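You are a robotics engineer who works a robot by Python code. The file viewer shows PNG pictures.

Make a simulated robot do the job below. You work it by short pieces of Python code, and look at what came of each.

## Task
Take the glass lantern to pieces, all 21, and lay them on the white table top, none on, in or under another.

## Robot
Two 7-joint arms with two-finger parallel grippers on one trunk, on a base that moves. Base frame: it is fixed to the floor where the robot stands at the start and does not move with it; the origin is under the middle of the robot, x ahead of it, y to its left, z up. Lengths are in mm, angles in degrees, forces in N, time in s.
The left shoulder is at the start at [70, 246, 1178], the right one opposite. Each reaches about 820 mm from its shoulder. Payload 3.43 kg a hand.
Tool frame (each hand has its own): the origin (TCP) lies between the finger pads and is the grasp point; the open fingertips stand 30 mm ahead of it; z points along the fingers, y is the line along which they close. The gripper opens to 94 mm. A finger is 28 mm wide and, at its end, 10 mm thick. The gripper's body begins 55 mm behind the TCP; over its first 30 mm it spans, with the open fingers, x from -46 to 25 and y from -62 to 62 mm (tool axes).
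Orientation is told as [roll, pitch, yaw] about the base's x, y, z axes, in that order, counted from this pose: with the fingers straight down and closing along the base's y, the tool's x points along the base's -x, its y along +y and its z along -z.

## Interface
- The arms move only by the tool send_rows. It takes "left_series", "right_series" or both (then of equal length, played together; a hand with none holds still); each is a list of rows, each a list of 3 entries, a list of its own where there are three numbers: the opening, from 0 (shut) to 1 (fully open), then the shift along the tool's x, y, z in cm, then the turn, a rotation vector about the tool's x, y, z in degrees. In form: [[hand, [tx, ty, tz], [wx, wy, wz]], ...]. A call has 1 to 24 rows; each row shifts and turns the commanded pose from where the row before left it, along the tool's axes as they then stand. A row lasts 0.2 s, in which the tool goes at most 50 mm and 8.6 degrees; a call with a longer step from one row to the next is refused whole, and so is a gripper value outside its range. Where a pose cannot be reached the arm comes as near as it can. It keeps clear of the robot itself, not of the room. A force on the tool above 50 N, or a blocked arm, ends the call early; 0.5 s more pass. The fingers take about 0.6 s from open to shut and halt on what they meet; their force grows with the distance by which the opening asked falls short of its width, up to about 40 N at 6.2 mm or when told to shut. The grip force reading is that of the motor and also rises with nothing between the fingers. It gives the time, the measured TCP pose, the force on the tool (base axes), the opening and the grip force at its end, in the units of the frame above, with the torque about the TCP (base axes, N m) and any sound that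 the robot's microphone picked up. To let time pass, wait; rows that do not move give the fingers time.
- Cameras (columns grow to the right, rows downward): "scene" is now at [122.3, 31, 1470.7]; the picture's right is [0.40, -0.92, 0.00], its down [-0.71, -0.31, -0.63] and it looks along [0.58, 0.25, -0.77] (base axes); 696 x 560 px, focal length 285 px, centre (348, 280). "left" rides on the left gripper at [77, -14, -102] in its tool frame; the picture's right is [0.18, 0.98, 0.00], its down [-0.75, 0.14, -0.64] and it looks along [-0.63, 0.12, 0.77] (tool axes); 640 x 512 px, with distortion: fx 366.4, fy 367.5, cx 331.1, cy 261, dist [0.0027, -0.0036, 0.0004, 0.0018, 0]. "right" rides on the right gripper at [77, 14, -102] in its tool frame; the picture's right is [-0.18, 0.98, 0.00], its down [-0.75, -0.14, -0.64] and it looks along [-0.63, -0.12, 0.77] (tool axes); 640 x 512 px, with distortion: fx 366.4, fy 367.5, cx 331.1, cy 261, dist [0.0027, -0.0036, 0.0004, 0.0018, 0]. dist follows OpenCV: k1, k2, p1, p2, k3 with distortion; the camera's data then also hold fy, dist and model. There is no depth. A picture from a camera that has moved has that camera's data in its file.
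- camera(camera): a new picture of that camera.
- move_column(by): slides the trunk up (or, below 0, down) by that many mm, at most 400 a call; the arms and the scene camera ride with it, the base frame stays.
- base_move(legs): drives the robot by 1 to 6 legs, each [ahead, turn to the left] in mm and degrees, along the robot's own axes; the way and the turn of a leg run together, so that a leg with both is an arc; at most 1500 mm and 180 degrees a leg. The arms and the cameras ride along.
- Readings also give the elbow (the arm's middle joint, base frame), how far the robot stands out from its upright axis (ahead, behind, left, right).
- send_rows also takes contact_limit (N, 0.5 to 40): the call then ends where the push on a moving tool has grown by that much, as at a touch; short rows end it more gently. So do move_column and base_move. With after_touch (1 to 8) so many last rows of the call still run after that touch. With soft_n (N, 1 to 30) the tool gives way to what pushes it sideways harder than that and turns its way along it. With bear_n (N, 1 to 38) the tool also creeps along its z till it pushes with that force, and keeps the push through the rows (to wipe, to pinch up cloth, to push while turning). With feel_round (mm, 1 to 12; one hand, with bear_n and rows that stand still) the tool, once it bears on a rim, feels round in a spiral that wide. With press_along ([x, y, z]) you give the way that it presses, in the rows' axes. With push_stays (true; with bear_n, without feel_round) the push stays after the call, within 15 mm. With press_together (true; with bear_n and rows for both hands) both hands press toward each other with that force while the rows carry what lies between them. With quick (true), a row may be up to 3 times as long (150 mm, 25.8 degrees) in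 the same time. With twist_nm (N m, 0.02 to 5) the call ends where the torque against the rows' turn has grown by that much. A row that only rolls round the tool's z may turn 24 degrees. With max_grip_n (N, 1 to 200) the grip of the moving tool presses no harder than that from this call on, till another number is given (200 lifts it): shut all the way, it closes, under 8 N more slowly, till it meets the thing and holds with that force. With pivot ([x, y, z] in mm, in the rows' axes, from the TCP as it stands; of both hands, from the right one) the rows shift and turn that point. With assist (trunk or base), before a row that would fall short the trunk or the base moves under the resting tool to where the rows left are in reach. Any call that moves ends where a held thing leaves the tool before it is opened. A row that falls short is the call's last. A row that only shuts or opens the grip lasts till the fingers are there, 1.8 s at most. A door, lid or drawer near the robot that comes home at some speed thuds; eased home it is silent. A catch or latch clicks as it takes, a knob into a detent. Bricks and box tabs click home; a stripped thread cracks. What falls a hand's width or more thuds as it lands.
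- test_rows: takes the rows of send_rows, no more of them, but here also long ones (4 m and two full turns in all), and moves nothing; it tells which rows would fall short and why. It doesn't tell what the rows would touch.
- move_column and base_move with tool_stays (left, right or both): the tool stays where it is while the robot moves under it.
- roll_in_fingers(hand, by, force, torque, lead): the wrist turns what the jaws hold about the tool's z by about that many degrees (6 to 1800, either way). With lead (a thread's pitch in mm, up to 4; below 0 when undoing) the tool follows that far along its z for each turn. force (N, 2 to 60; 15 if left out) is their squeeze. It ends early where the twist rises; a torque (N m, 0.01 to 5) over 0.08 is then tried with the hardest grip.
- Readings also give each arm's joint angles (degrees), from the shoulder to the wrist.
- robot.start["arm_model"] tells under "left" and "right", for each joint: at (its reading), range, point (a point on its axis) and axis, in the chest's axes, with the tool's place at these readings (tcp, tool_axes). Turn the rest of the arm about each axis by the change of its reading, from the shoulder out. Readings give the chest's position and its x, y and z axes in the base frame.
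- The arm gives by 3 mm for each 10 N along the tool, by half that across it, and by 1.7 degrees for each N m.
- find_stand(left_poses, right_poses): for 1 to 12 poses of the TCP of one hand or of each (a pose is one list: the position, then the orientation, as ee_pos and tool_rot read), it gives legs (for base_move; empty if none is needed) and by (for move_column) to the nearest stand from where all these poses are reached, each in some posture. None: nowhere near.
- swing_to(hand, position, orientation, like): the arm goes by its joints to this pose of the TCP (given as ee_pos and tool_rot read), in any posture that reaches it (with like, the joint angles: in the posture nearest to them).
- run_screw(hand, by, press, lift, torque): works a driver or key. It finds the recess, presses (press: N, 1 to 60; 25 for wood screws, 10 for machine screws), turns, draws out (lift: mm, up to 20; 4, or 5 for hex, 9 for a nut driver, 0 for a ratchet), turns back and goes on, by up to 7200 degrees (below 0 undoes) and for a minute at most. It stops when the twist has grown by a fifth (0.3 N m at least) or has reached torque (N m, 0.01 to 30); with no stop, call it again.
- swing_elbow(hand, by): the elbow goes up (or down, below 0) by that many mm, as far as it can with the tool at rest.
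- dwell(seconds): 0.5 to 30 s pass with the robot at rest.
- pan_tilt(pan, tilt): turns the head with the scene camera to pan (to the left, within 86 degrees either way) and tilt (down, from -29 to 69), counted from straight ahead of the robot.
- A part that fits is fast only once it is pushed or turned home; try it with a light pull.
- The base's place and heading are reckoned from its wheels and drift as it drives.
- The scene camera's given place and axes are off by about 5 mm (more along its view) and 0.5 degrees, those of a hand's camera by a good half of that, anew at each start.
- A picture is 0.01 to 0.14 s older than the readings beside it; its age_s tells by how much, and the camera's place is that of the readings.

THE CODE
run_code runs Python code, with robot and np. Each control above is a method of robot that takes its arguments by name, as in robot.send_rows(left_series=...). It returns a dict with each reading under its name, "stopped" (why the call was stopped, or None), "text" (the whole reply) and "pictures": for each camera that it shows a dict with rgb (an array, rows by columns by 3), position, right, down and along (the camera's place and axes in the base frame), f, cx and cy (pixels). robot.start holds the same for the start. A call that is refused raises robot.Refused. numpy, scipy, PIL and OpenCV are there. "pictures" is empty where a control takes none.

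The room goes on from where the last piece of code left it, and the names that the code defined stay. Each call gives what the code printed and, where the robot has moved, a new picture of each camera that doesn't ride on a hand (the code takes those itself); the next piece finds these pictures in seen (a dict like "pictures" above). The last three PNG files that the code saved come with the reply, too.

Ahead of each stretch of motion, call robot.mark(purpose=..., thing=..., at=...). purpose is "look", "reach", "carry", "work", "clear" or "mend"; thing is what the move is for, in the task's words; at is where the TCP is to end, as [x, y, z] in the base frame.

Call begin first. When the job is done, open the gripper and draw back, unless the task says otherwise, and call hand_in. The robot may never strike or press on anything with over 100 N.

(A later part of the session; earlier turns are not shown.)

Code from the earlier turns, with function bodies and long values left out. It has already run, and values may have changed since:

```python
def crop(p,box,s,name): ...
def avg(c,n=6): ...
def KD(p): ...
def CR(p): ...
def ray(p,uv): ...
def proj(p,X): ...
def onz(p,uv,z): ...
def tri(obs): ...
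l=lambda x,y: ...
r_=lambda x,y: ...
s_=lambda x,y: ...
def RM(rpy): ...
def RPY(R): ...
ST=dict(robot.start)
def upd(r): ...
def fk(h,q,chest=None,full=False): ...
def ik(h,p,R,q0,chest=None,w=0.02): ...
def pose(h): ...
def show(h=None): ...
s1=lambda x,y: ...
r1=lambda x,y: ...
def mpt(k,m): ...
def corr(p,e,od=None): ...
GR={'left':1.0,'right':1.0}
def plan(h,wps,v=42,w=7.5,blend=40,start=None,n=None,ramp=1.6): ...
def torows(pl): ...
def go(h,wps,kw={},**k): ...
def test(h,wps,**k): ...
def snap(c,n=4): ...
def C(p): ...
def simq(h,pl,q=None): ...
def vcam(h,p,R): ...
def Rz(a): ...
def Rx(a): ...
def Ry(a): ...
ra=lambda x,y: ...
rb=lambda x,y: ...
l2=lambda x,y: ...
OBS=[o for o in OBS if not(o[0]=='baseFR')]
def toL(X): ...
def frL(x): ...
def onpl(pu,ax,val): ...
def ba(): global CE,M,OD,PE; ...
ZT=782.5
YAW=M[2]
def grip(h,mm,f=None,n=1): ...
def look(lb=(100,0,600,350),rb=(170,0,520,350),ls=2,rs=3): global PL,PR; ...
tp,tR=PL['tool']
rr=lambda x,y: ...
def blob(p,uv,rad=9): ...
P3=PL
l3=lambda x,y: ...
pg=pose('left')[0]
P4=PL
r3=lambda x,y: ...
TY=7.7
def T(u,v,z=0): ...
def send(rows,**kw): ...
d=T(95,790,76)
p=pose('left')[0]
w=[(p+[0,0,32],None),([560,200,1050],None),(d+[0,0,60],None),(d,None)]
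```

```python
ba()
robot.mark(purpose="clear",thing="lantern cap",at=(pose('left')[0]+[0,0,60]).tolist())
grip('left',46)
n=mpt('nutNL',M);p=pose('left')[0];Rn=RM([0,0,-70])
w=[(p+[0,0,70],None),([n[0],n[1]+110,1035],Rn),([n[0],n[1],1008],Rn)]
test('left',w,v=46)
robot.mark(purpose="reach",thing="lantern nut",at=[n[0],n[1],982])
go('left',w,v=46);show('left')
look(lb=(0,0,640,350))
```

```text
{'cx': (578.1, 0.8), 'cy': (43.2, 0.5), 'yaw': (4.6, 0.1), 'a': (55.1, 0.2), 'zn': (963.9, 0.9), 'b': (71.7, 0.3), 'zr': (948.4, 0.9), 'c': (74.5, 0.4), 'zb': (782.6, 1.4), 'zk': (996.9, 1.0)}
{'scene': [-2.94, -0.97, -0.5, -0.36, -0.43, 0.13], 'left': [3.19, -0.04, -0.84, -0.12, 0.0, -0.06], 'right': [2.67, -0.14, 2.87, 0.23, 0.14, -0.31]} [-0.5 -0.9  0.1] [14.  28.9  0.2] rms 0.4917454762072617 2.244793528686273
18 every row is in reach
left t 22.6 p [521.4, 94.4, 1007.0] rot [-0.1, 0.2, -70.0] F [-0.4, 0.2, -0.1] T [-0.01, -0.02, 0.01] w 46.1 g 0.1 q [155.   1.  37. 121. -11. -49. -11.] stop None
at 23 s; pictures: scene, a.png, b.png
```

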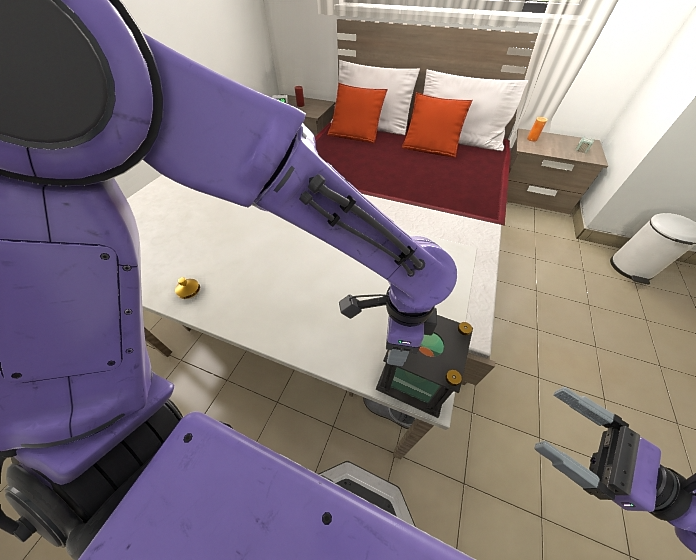

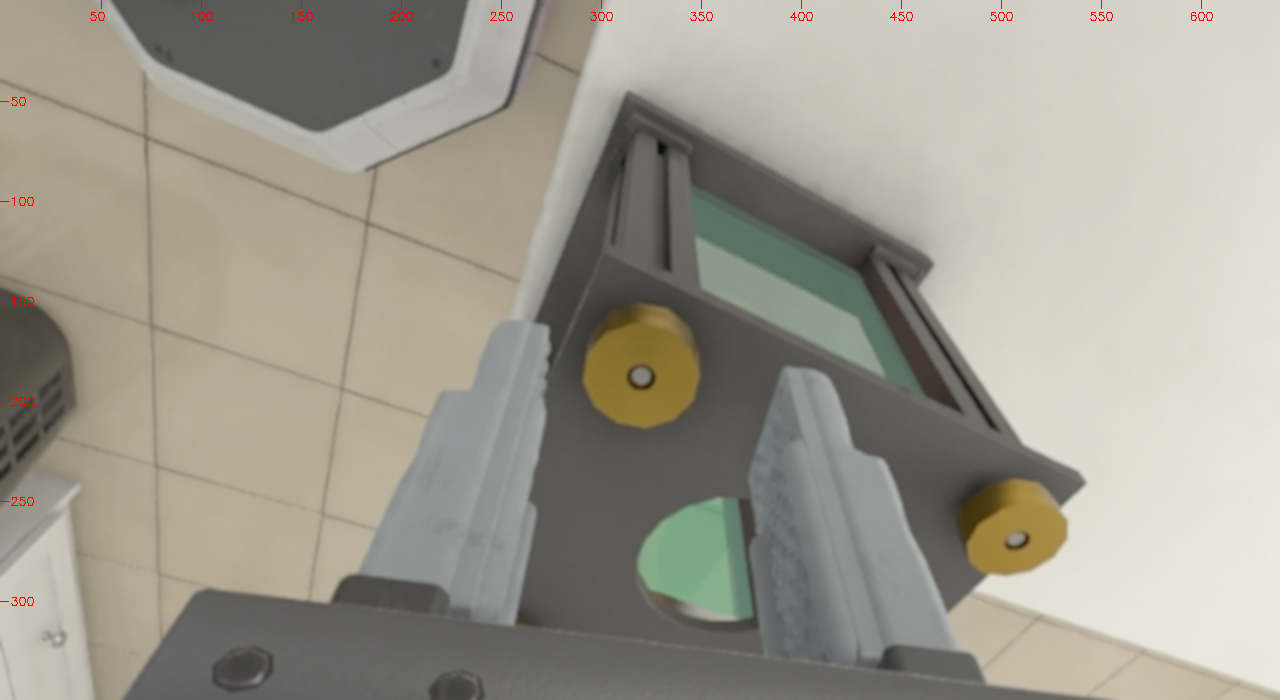

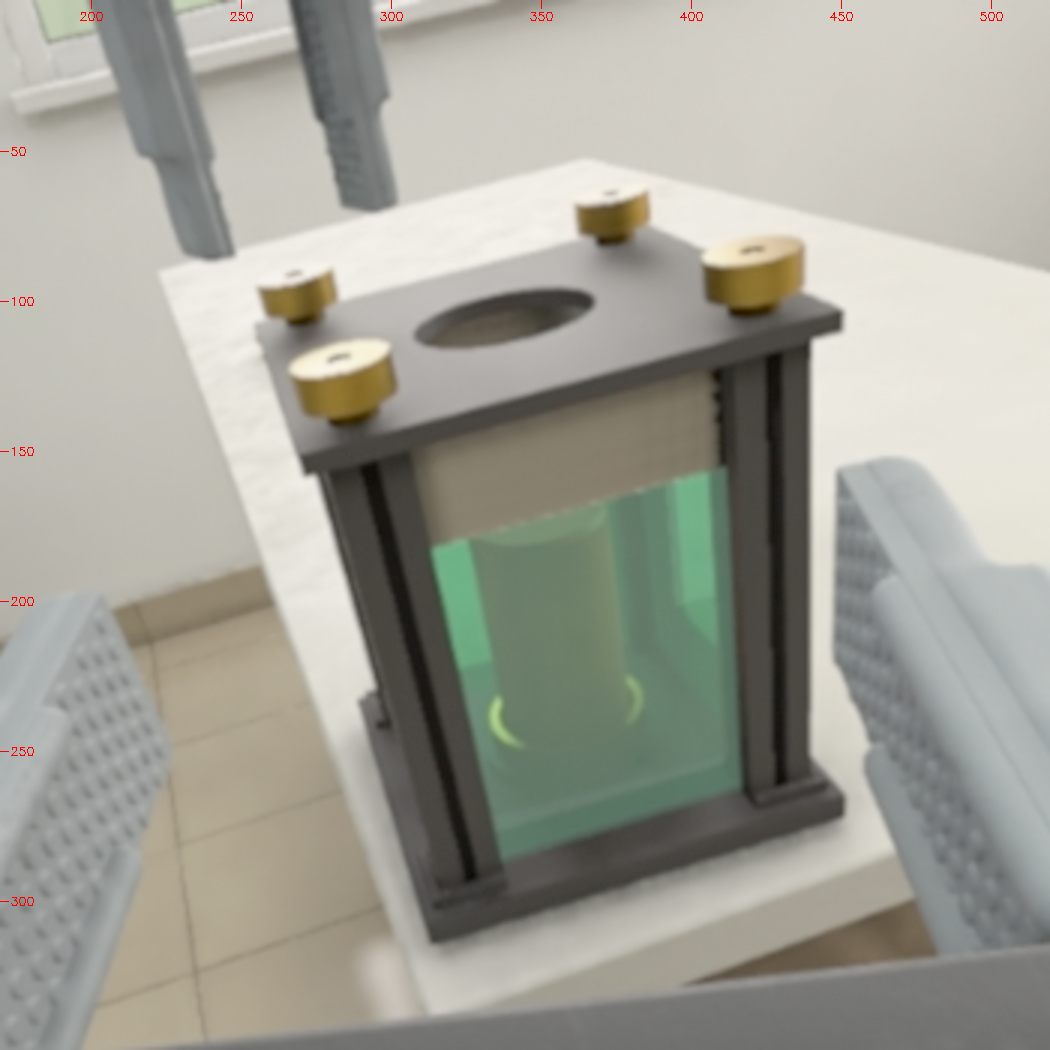

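```python
P5=PL;l5=lambda x,y:(x/2-.5,y/2-.5)
for k,uv in [('nutNL',blob(P5,l5(642,377),12)),('nutFL',blob(P5,l5(1017,540),10)),('roofFL',l5(1086,483)),('baseNL',l5(628,91)),('baseFL',l5(931,259))]:
    print(k,uv,proj(C(P5),mpt(k,M)));OBS.append((k,P5,uv))
ba();print(mpt('nutNL',M),onz(C(P5),OBS[-5][2],M[4]))
tp,tR=PL['tool'];print(tR.T@(PL['position']-tp))
for k,v in PE.items():print(np.round(v,2).tolist())
```

```text
nutNL (320.17643191716655, 188.01503821184983) [[318.4 183. ]]
nutFL (508.1093457943925, 269.9080373831776) [[508.7 266.5]]
roofFL (542.5, 241.0) [[543.7 237.3]]
baseNL (313.5, 45.0) [[312.9  41.1]]
baseFL (465.0, 129.0) [[465.5 125.8]]
{'cx': (578.1, 0.4), 'cy': (42.7, 0.3), 'yaw': (4.6, 0.1), 'a': (54.8, 0.2), 'zn': (964.4, 0.7), 'b': (71.5, 0.2), 'zr': (948.9, 0.8), 'c': (74.1, 0.3), 'zb': (783.8, 1.2), 'zk': (997.3, 0.8)}
{'scene': [-2.3, -0.7, 0.83, -0.36, -0.42, 0.13], 'left': [2.92, -0.2, -0.89, -0.1, 0.01, -0.04], 'right': [2.62, -0.65, 3.35, 0.23, 0.15, -0.3]} [ 0.1 -0.9  0. ] [13.7 29.8  0.5] rms 0.5273249743633777 2.364241577678058
[519.   92.9 964.4] [520.2  92.2 964.4]
[  76.4  -14.6 -102.5]
[-0.32, 0.03, -0.16, 0.01, -0.04, -0.04]
[0.32, 0.2, -0.27, -0.0, 0.02, 0.01]
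[-0.0, 0.01, -0.01, -0.01, -0.0, 0.0]
[-0.04, -0.02, 0.02, -0.0, -0.02, 0.0]
[-0.35, -0.2, 0.08, 0.02, -0.05, -0.04]
[0.2, -0.04, 0.28, 0.01, 0.04, -0.01]
[0.07, 0.83, 0.3, -0.08, 0.0, 0.01]
[-0.15, -0.26, 0.25, 0.0, -0.02, 0.02]
[-0.53, -0.19, -0.04, 0.01, -0.04, -0.02]
[-0.46, -0.67, -0.59, 0.06, 0.0, -0.01]
at 23 s; pictures: none, as the robot has not moved
```

```python
go('left',[([519.5,92.6,982],Rn,38)],v=14);show('left')
robot.mark(purpose="work",thing="lantern nut",at=[519.5,92.6,982])
grip('left',0,20);show('left')
PRa=snap('right');PLa=snap('left')
send({'left':[[0,[0,0,0],[0,0,-5]]]*4},twist_nm=0.3);show('left')
look(lb=(0,0,640,350))
```

```text
left t 24.4 p [519.5, 90.6, 981.3] rot [-0.1, 0.2, -70.0] F [0.5, -0.5, 0.2] T [0.0, -0.01, 0.02] w 39.1 g 0.0 q [152.  -2.  36. 121. -13. -44. -11.] stop None
left t 25.3 p [519.1, 90.4, 981.3] rot [-0.1, 0.2, -70.0] F [0.2, 0.4, -0.5] T [0.0, -0.09, 0.0] w 24.3 g 16.8 q [152.  -2.  36. 121. -13. -44. -11.] stop None
left t 26.6 p [519.6, 90.5, 981.3] rot [-0.1, -0.2, -49.9] F [0.7, 2.2, 1.2] T [0.01, 0.04, -0.03] w 23.5 g 17.9 q [155.  -6.  34. 121.  -5. -41.   2.] stop None
at 27 s; pictures: scene, a.png, b.png
```

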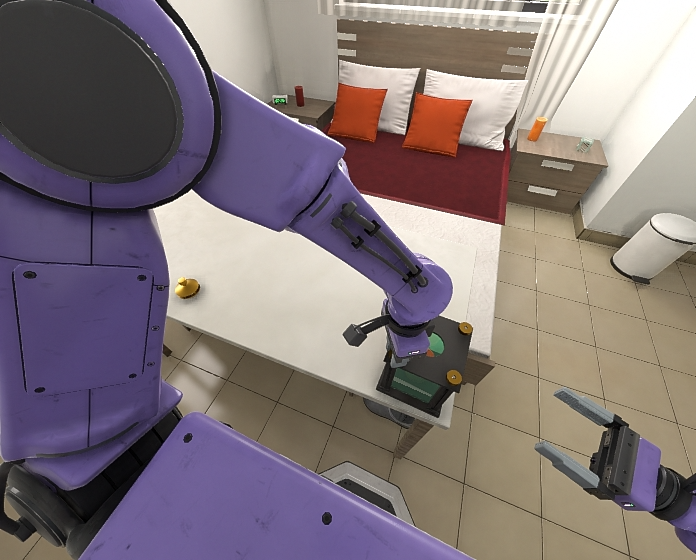

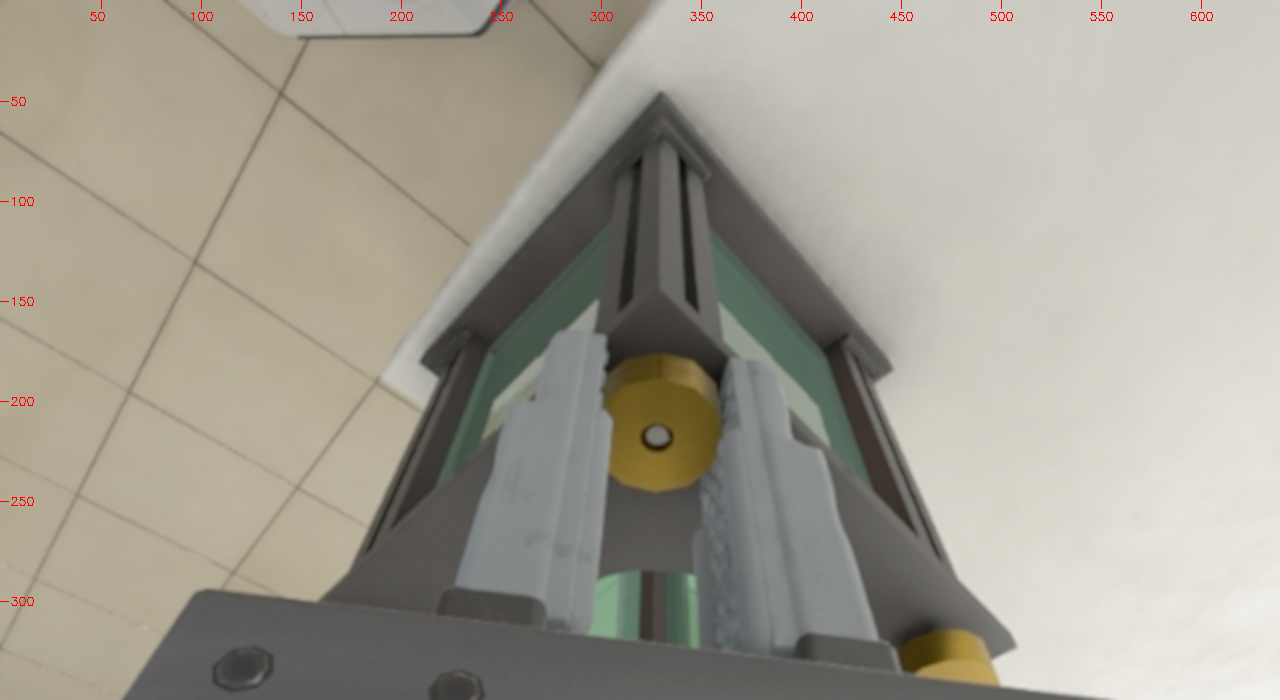

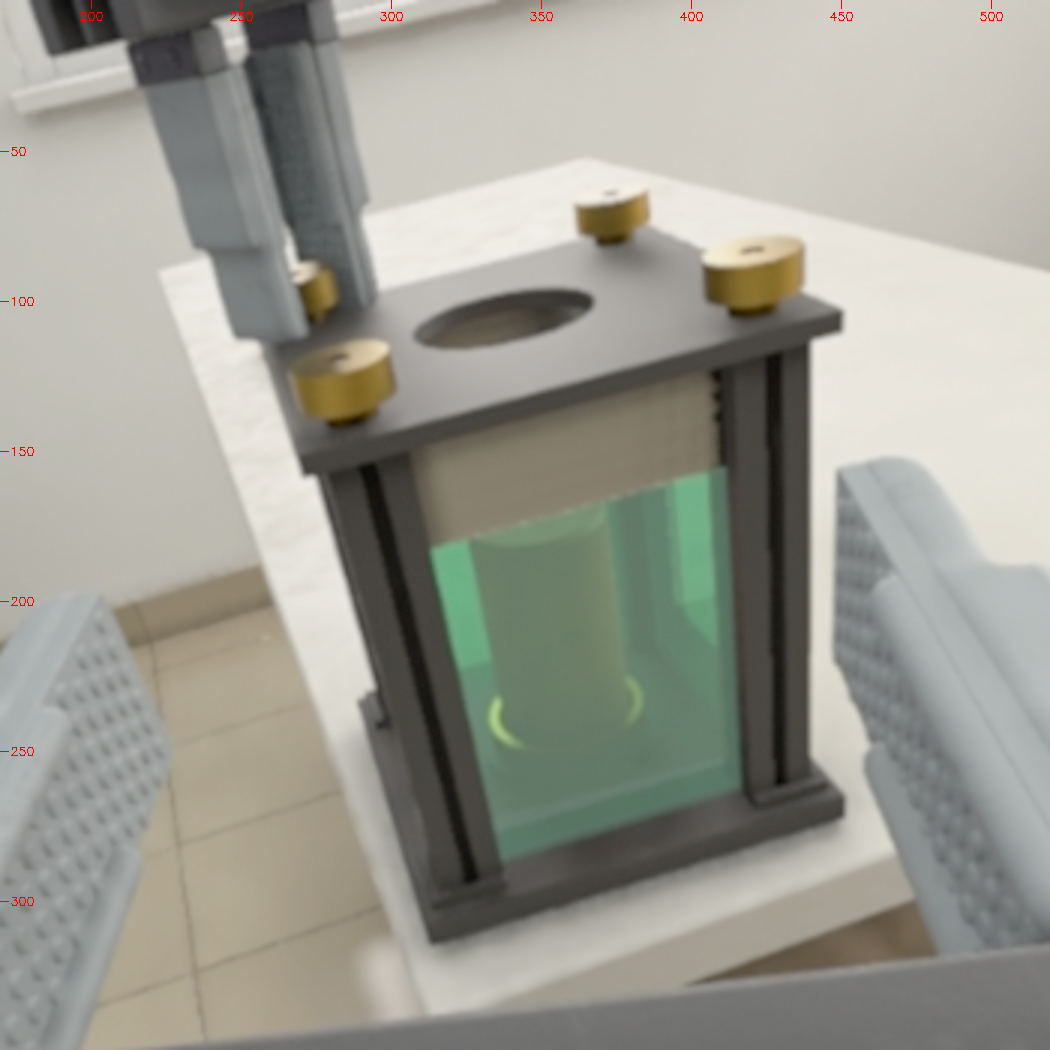

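```python
def intool(p,uv,z):
    tp,tR=p['tool'];q=C(p);o,d=ray(q,uv);o=tR.T@(o-tp);d=tR.T@d
    o0=np.array([77,-15.3,-101.8])+tR.T@CR(p)@CE['left'][:3]
    return o+d*(z-o[2])/d[2],o0+d*(z-o0[2])/d[2]
for p in (PLa,PL):
    uv=blob(p,(328,218),13);print(uv,intool(p,uv,17),onz(C(p),uv,M[4]));tp,tR=p['tool'];print(tR.T@(p['position']-tp))
crop(PLa,(270,150,390,270),6,'a.png');crop(PL,(270,150,390,270),6,'b.png')
```

```text
(328.19905103997286, 217.71324903526443) (array([ 1.7,  0.7, 17. ]), array([ 1. ,  0.8, 17. ])) [519.1  92.3 964.4]
[  77.5  -15.4 -101.5]
(328.27422606514045, 217.44834460821647) (array([ 2.6,  2.3, 17. ]), array([ 1.2,  1. , 17. ])) [519.6  94.  964.4]
[  77.8  -13.8 -100.8]
at 27 s; pictures: a.png, b.png
```

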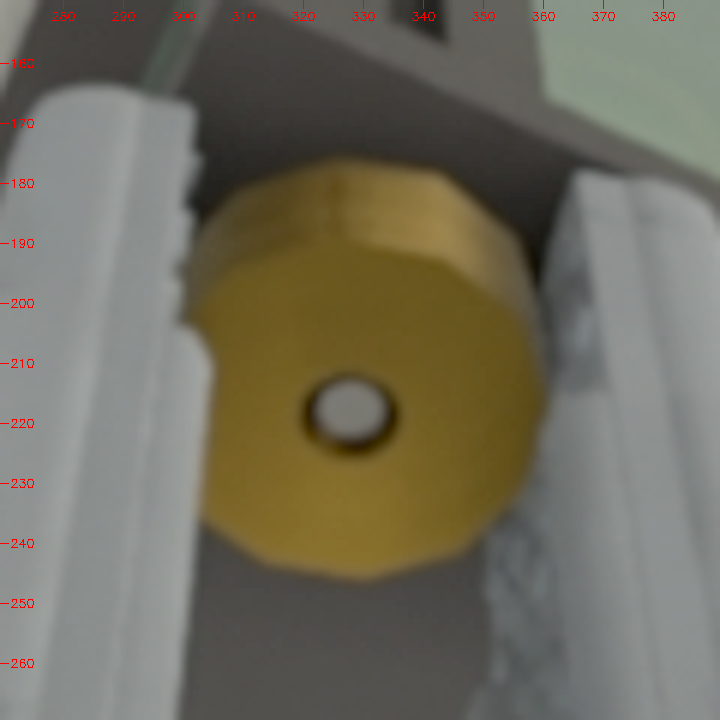

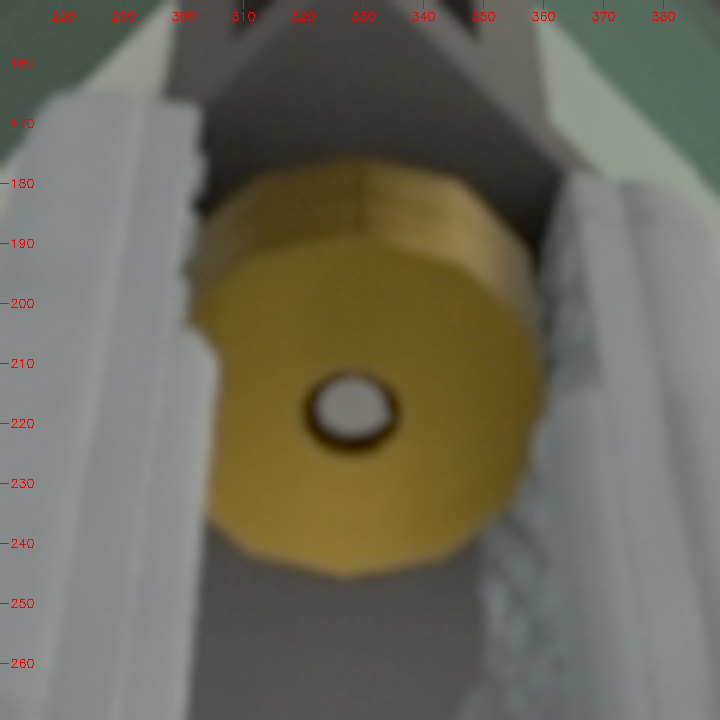

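```python
def rif(by,lead,force=12,**k):
    r=upd(robot.roll_in_fingers(hand='left',by=by,force=force,lead=lead,**k))
    print([ln for ln in r['text'].split('\n') if not ln.startswith(('left_','right_','clock','trunk','robot x','stands','chest','head','right joints'))]);show('left');GR['left']=ST['left_width']/94 if ST['left_grip_force']<3 else 0;return r
r=rif(-720,-0.9)
look(lb=(220,110,440,300),ls=4,rb=(230,50,350,150),rs=8)
```

```text
['fingers rolled: -720.0', 'strokes: 5']
left t 58.9 p [519.4, 91.9, 983.8] rot [-0.6, -0.7, -48.0] F [-0.6, -1.1, 0.7] T [0.02, 0.02, -0.03] w 37.7 g 0.0 q [154.  -3.  35. 122.  -9. -42.   6.] stop None
at 59 s; pictures: scene, a.png, b.png
```

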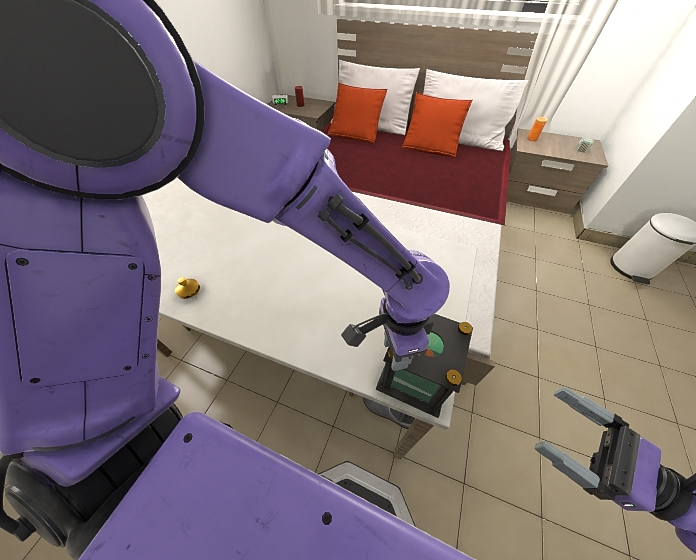

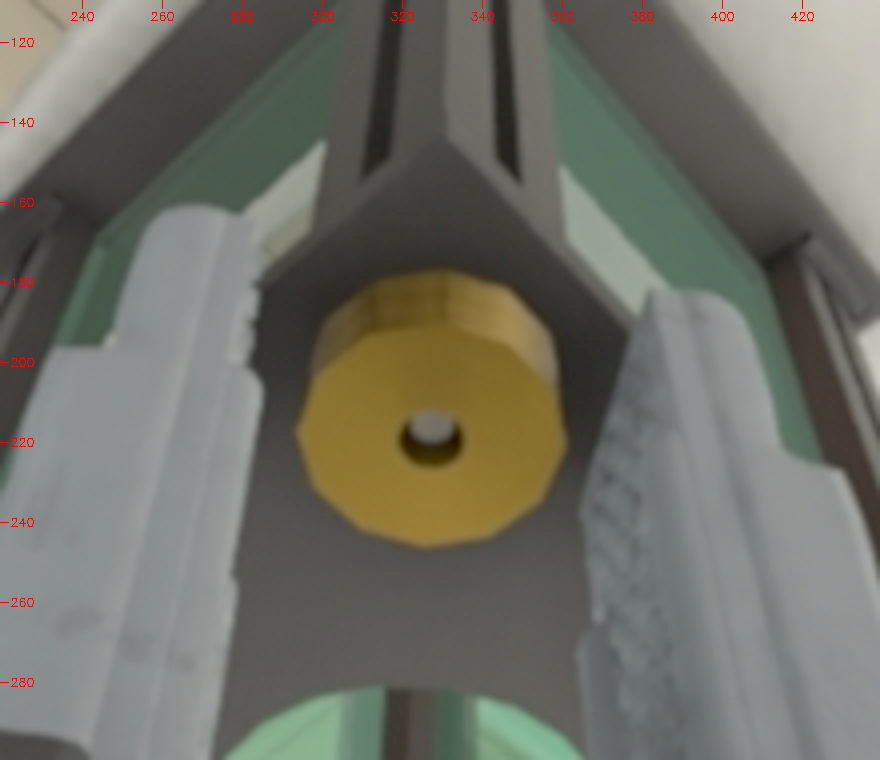

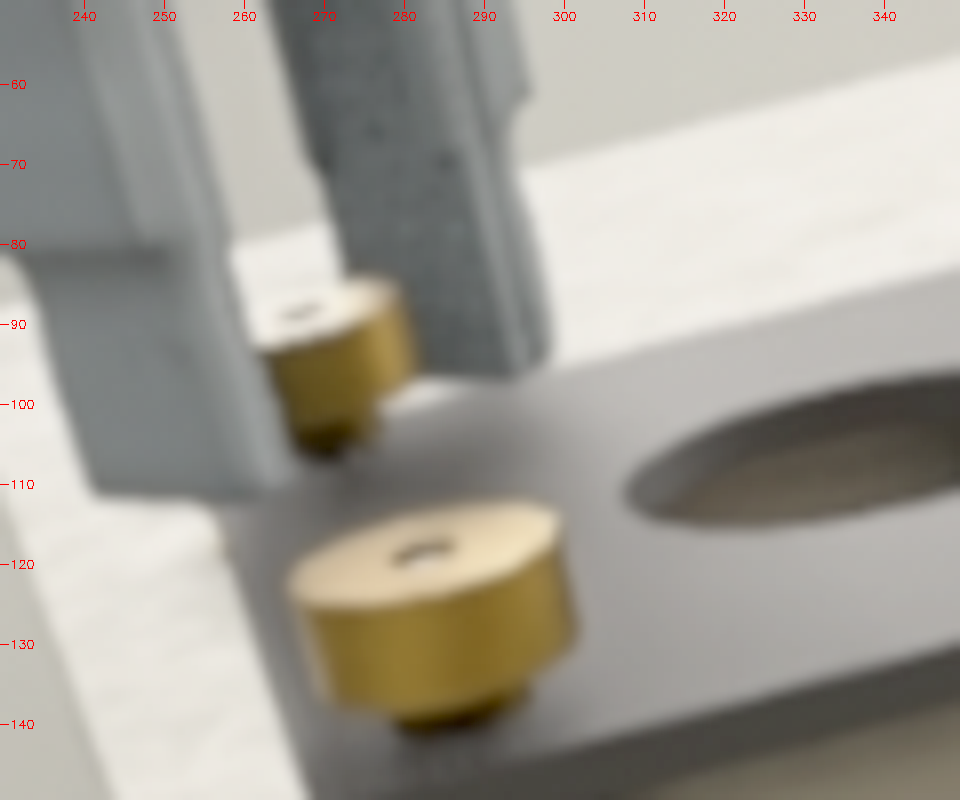

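```python
import time; t0=time.time()
r=rif(-1800,-1.0);print(time.time()-t0)
look(lb=(220,110,440,300),ls=4,rb=(230,50,350,150),rs=8)
```

```text
['fingers rolled: -770.0', 'strokes: 5', 'stopped: it has come off its thread and is still held']
left t 95.6 p [518.7, 92.3, 989.2] rot [-0.8, 0.0, 3.3] F [0.1, 0.1, -0.5] T [0.0, -0.01, 0.01] w 23.5 g 11.5 q [160.  -9.  32. 122.   6. -41.  46.] stop it has come off its thread and is still held
37.98523235321045
at 96 s; pictures: scene, a.png, b.png
```

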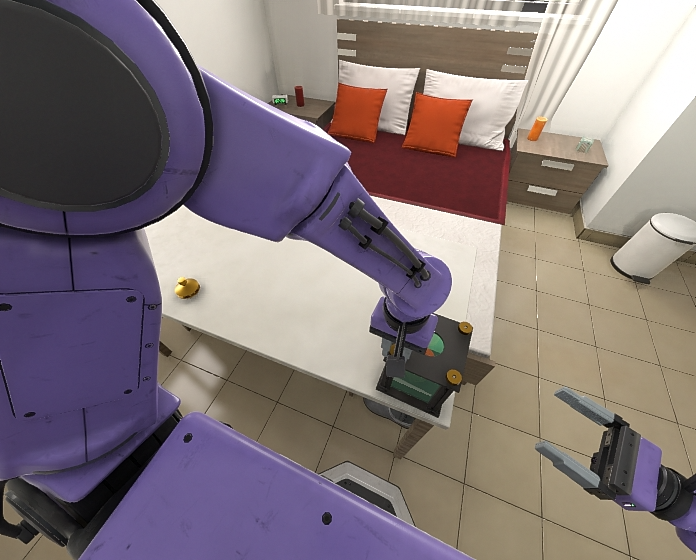

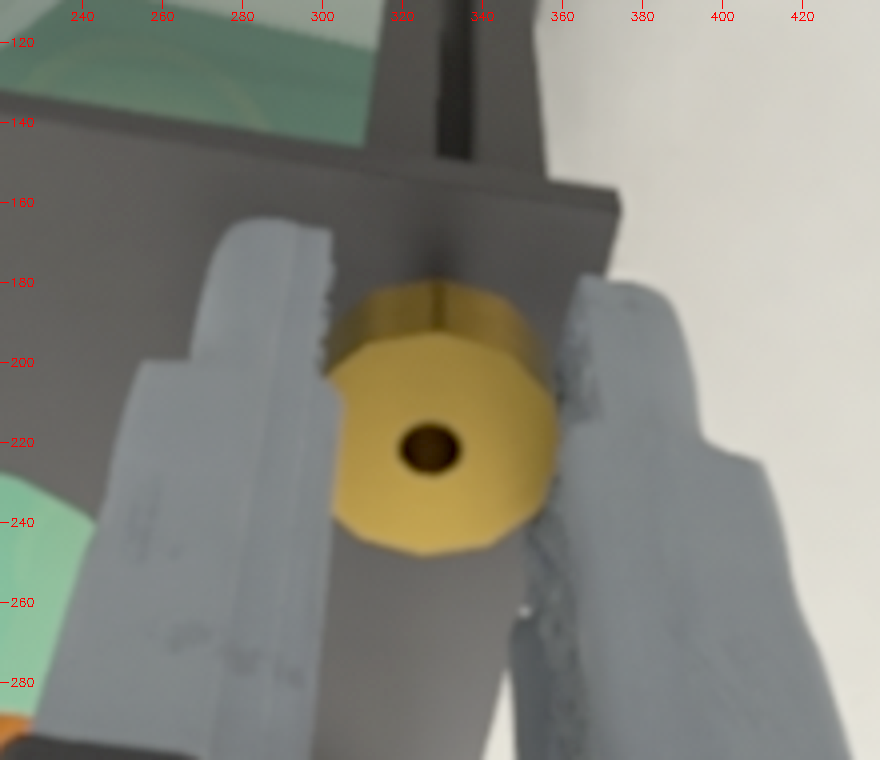

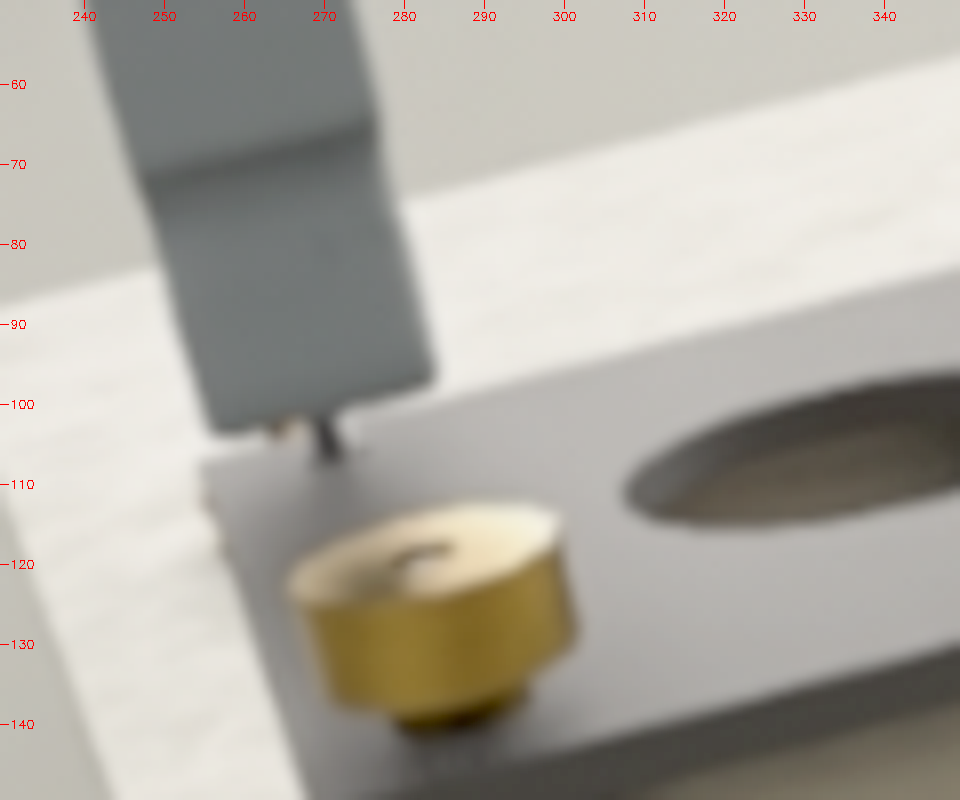

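```python
p=pose('left')[0];d=T(55,290,42)
robot.mark(purpose="carry",thing="lantern nut",at=(d-[0,0,9]).tolist())
go('left',[(p+[0,0,14],None)],kw=dict(contact_limit=4),v=6);show('left')
p=pose('left')[0]
for v in (290,350,410,470):
    d=T(55,v,42);w=[(p+[0,0,14],None),([d[0],d[1],p[2]+5],RM([0,0,TY])),(d,None)]
    test('left',w);print(simq('left',plan('left',w))[-1])
look(lb=(220,110,440,300),ls=4,rb=(230,50,350,150),rs=8)
```

```text
left t 96.9 p [518.7, 94.6, 1005.1] rot [-0.8, 0.0, 3.3] F [0.1, -0.1, -0.2] T [0.01, 0.0, 0.02] w 23.5 g 19.0 q [162.  -8.  33. 122.   6. -44.  46.] stop None
10 every row is in reach
[ 131.    -6.7    8.5  122.9  -12.2   -9.3   29.1    0.   440.   245.3 1341.6]
11 every row is in reach
[ 131.     2.     1.4  124.5  -18.3   -8.1   23.3    0.   436.9  293.2 1343.1]
12 every row is in reach
[ 129.6   49.7   11.3  123.8  -80.5  -45.3   71.     0.   344.2  492.  1275.5]
14 every row is in reach
[ 166.8  115.9   -4.9  120.9  -87.7 -106.3   65.     0.   173.8  516.6 1043.4]
at 97 s; pictures: scene, a.png, b.png
```

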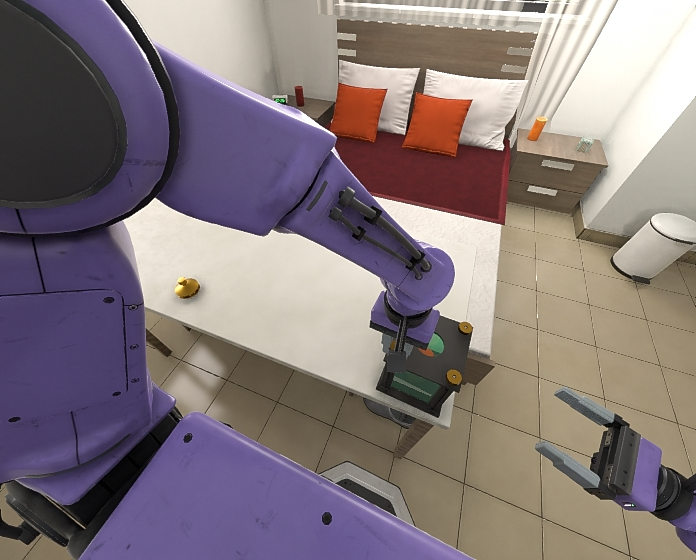

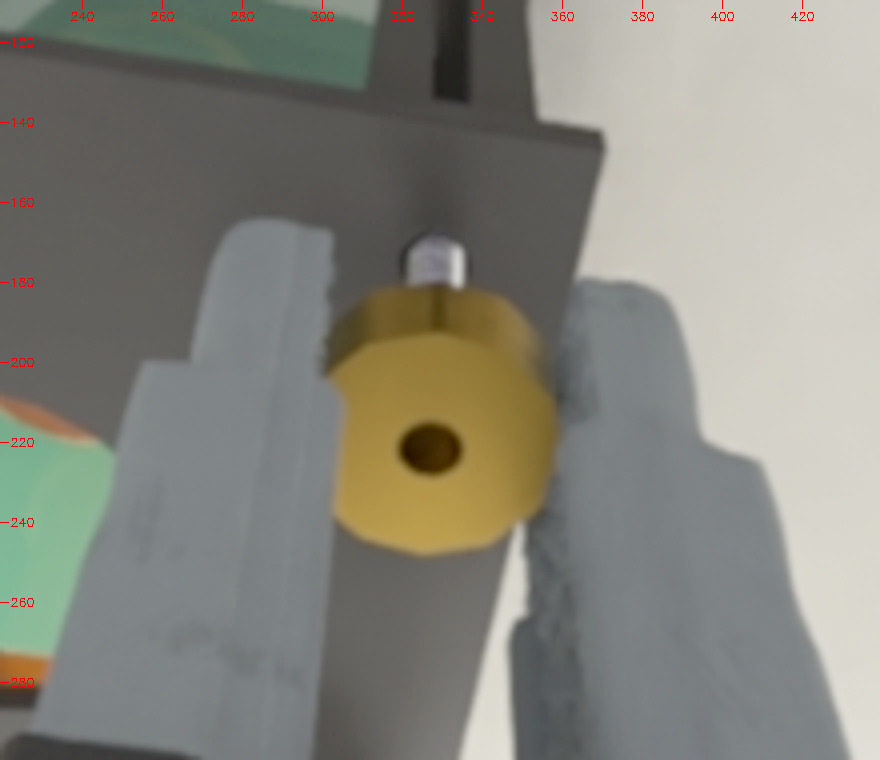

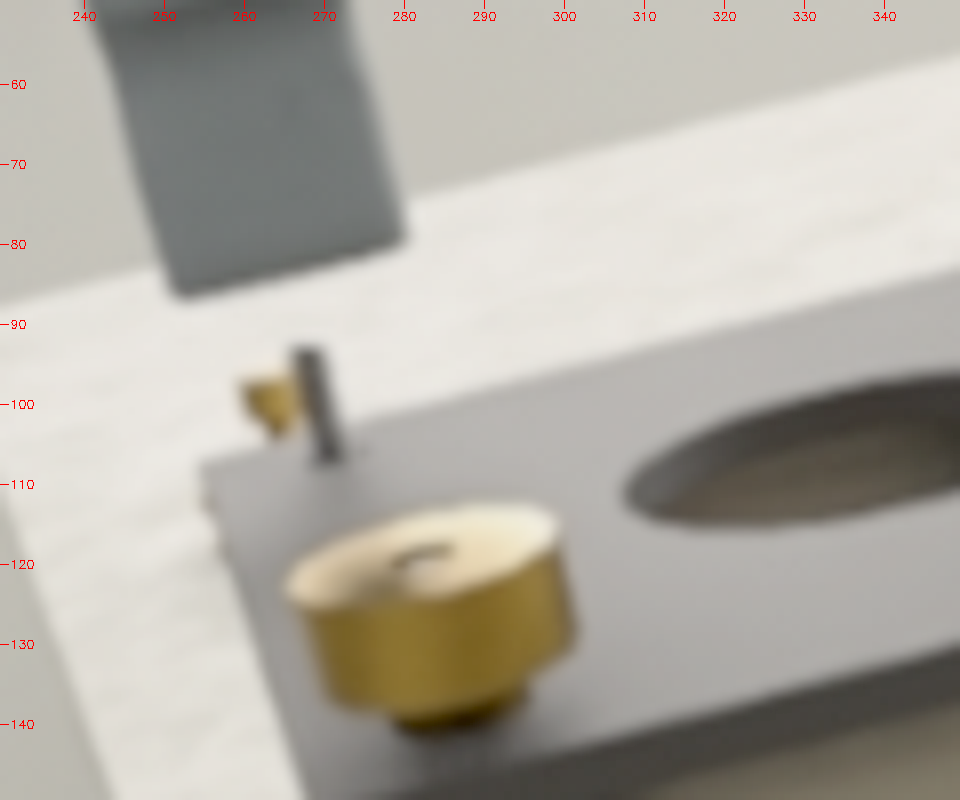

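```python
def touch(dz,lim=2.5,v=3):
    p=pose('left')[0]; return go('left',[(p-[0,0,dz],None)],v=v,kw=dict(contact_limit=lim))
def send(rows,**kw):
    n=len(next(iter(rows.values())))
    for i in range(0,n,24):
        r=upd(robot.send_rows(**{h+'_series':x[i:i+24] for h,x in rows.items()},**kw))
        for h,x in rows.items(): GR[h]=x[i:i+24][-1][0]
        ex=[ln[:150] for ln in r['text'].split('\n') if not ln.startswith(('left_','right_','clock','trunk','robot x','stands','chest','head','left joints','right joints'))]
        if ex: print('>>',ex)
        if r['stopped']: break
    return r
def show(h=None):
    for hh in ([h] if h else ['left','right']):
        print(hh,'t',ST['clock'],'p',ST[hh+'_ee_pos'],'rot',ST[hh+'_tool_rot'],'F',ST[hh+'_wrist_force'],'T',ST[hh+'_torque'],'w',ST[hh+'_width'],'g',ST[hh+'_grip_force'],'q',np.round(ST[hh+'_joint angles']),'STOP' if ST['stopped'] else '')
def place_nut(u,v):
    p=pose('left')[0];d=T(u,v,41);Rd=RM([0,0,TY])
    robot.mark(purpose="carry",thing="lantern nut",at=(d-[0,0,9]).tolist())
    go('left',[([p[0],p[1],1022],None),([(p[0]*2+d[0])/3,230,1018],Rd),(d+[0,0,70],None),(d,None)],v=46);show('left')
    go('left',[(d-[0,0,12],Rd)],v=2.5,kw=dict(contact_limit=2.5));show('left')
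place_nut(155,545)
look(lb=(220,110,440,300),ls=4)
```

```text
left t 100.0 p [577.9, 489.9, 822.2] rot [-0.2, -0.1, 7.6] F [-0.3, 0.5, -0.5] T [-0.02, 0.0, -0.02] w 23.5 g 19.0 q [125.  33.  -6.  94. -19. -34.   4.] 
left t 101.9 p [578.2, 494.5, 811.3] rot [-0.2, -0.1, 7.5] F [0.1, -0.3, -0.8] T [0.01, 0.0, -0.02] w 23.5 g 19.1 q [123.  34.  -5.  92. -19. -33.   3.]
at 102 s; pictures: scene, a.png, b.png
```

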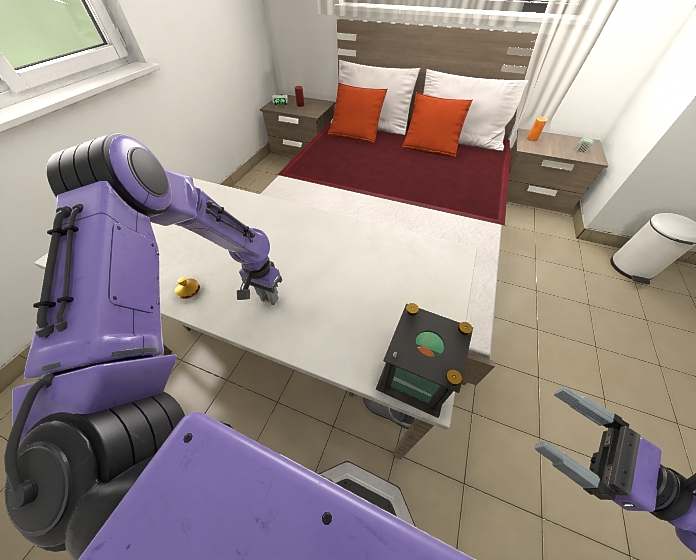

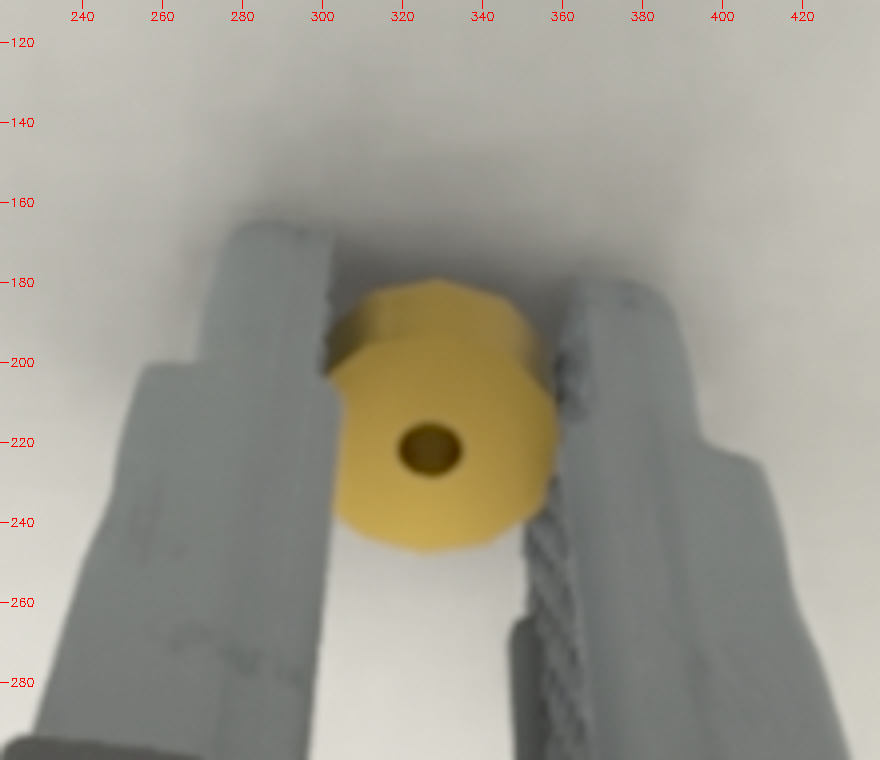

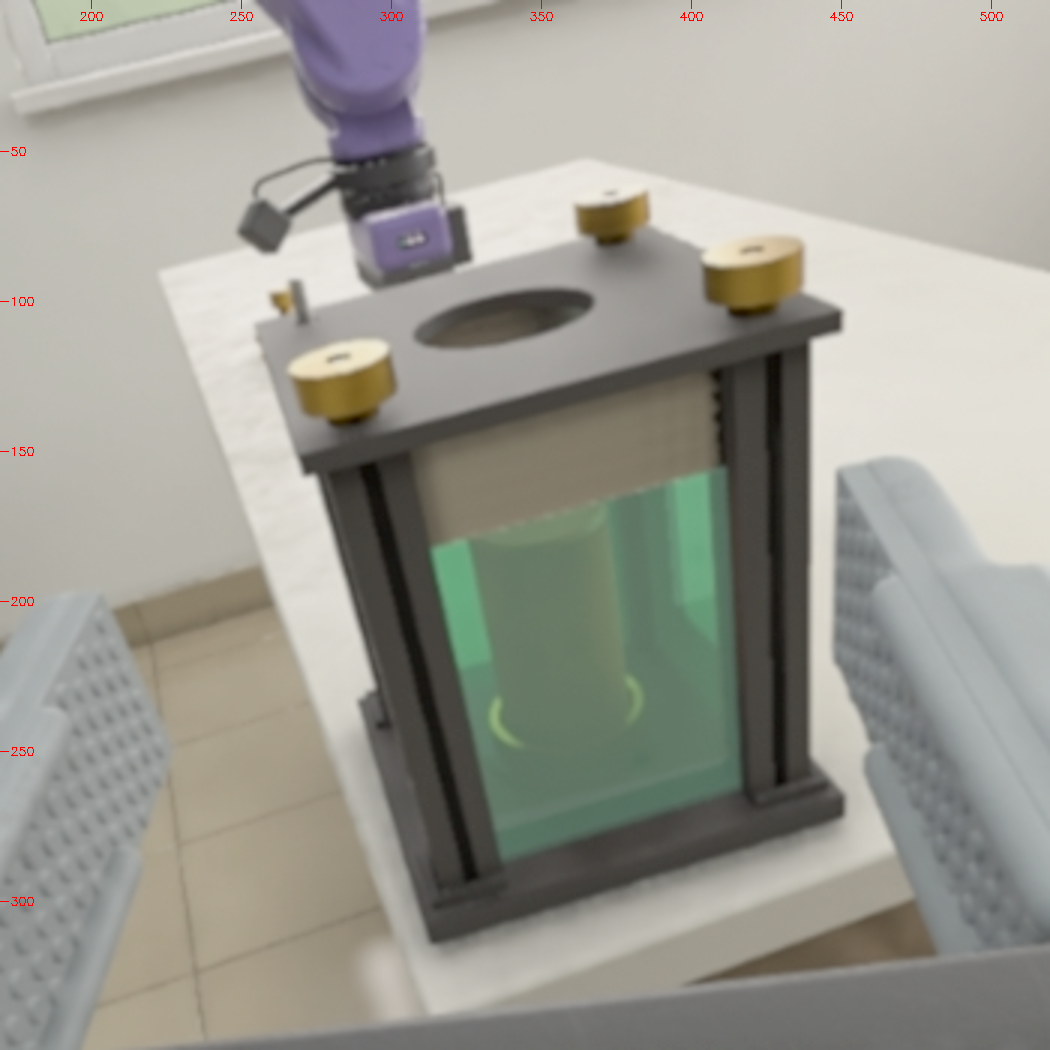

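```python
touch(7,v=2);show('left')
```

```text
>> ["stopped in row 4 (left hand): the force on the tool changed by as much as was asked; the commanded pose now lies on the row's line, as far along as th"]
left t 103.2 p [578.0, 495.4, 811.4] rot [-0.2, -0.1, 7.5] F [0.0, -0.7, 0.5] T [-0.01, -0.04, 0.01] w 23.5 g 19.2 q [123.  33.  -5.  92. -19. -33.   3.] STOP
at 103 s; pictures: scene
```

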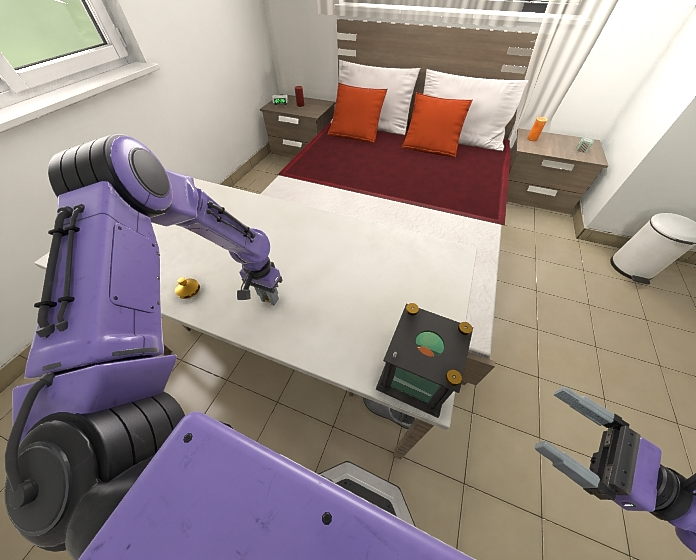

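```python
ZT=780.5
def to_nut(k,yaw=-120):
    global Rn
    p=pose('left')[0]
    robot.mark(purpose="clear",thing="lantern nut",at=(p+[0,0,60]).tolist())
    grip('left',40)
    n=mpt(k,M);p=pose('left')[0];Rn=RM([0,0,yaw])
    w=[(p+[0,0,60],None),([(n[0]+p[0])/2,n[1]+190,1035],RM([0,0,yaw*.65])),([n[0],n[1]+15,1030],Rn),([n[0],n[1],1006],Rn)]
    robot.mark(purpose="reach",thing="lantern nut",at=[n[0],n[1],982])
    go('left',w,v=46,w=8.3);show('left')
    return see_nut(k)
def see_nut(k):
    global PL
    n=mpt(k,M);PL=snap('left');uv=proj(C(PL),n)[0]
    for i in range(3): uv=blob(PL,uv,14)
    X=onz(C(PL),uv,M[4]);tp,tR=PL['tool'];t=intool(PL,uv,tp[2]-M[4])[1];print('model',n,'seen',X,'in tool',t,tp+tR@t)
    crop(PL,(120,0,540,330),2,'a.png');return tp+tR@t
X=to_nut('nutFL')
```

```text
left t 108.1 p [630.6, 100.8, 1005.2] rot [0.1, -0.2, -119.9] F [-0.6, 0.8, 0.1] T [-0.01, 0.0, 0.03] w 40.4 g 0.1 q [133.  10.  44.  98. -26. -67. -52.] 
model [628.3 101.7 964.4] seen [629.8 100.2 964.4] in tool [-2.2 -1.3 40.8] [628.4  99.4 964.4]
at 108 s; pictures: scene, a.png
```

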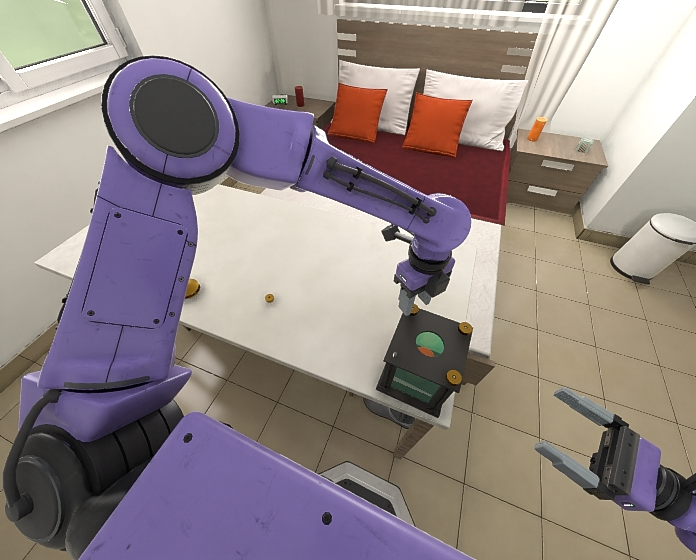

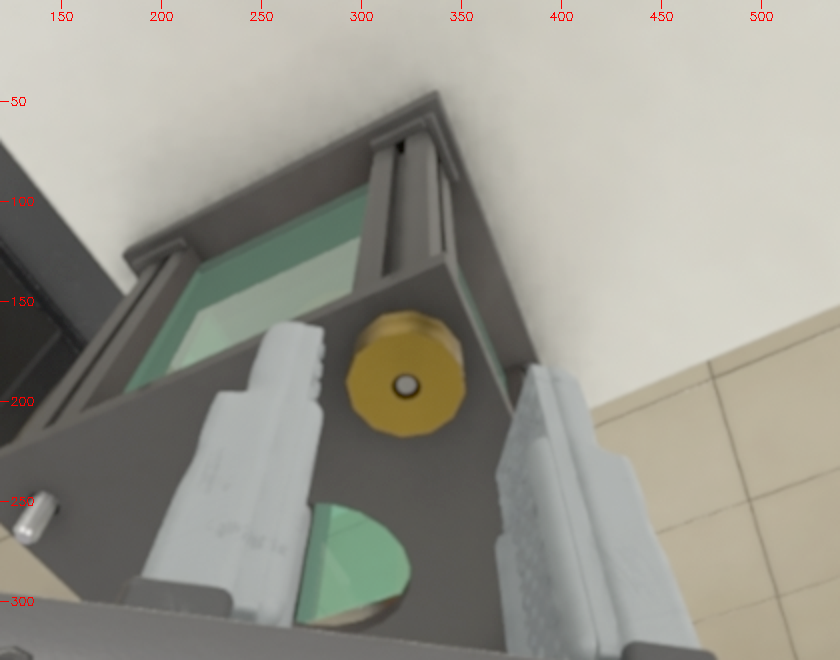

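```python
go('left',[([628.3,100.0,981.5],Rn,37)],v=14);show('left')
X=see_nut('nutFL')
if np.linalg.norm(X[:2]-pose('left')[0][:2])<2:
    robot.mark(purpose="work",thing="lantern nut",at=[628.3,100,987])
    r=rif(-1800,-1.0,force=15)
    look(lb=(220,110,440,300),ls=4)
```

```text
left t 109.2 p [627.6, 99.8, 982.4] rot [0.0, -0.2, -120.0] F [-0.5, 0.0, -0.2] T [-0.02, -0.01, -0.04] w 37.3 g 0.0 q [131.   9.  42.  98. -28. -64. -52.] 
model [628.3 101.7 964.4] seen [629.6 101.1 964.4] in tool [ 0.2  0.5 18. ] [628.   99.7 964.4]
['fingers rolled: -1180.0', 'strokes: 8']
left t 170.6 p [629.5, 101.2, 987.2] rot [0.0, 0.0, -18.6] F [0.0, 0.5, -0.3] T [-0.01, 0.01, 0.0] w 38.4 g 0.0 q [140.  -3.  31.  98.  -9. -56.  33.]
at 171 s; pictures: scene, a.png, b.png
```

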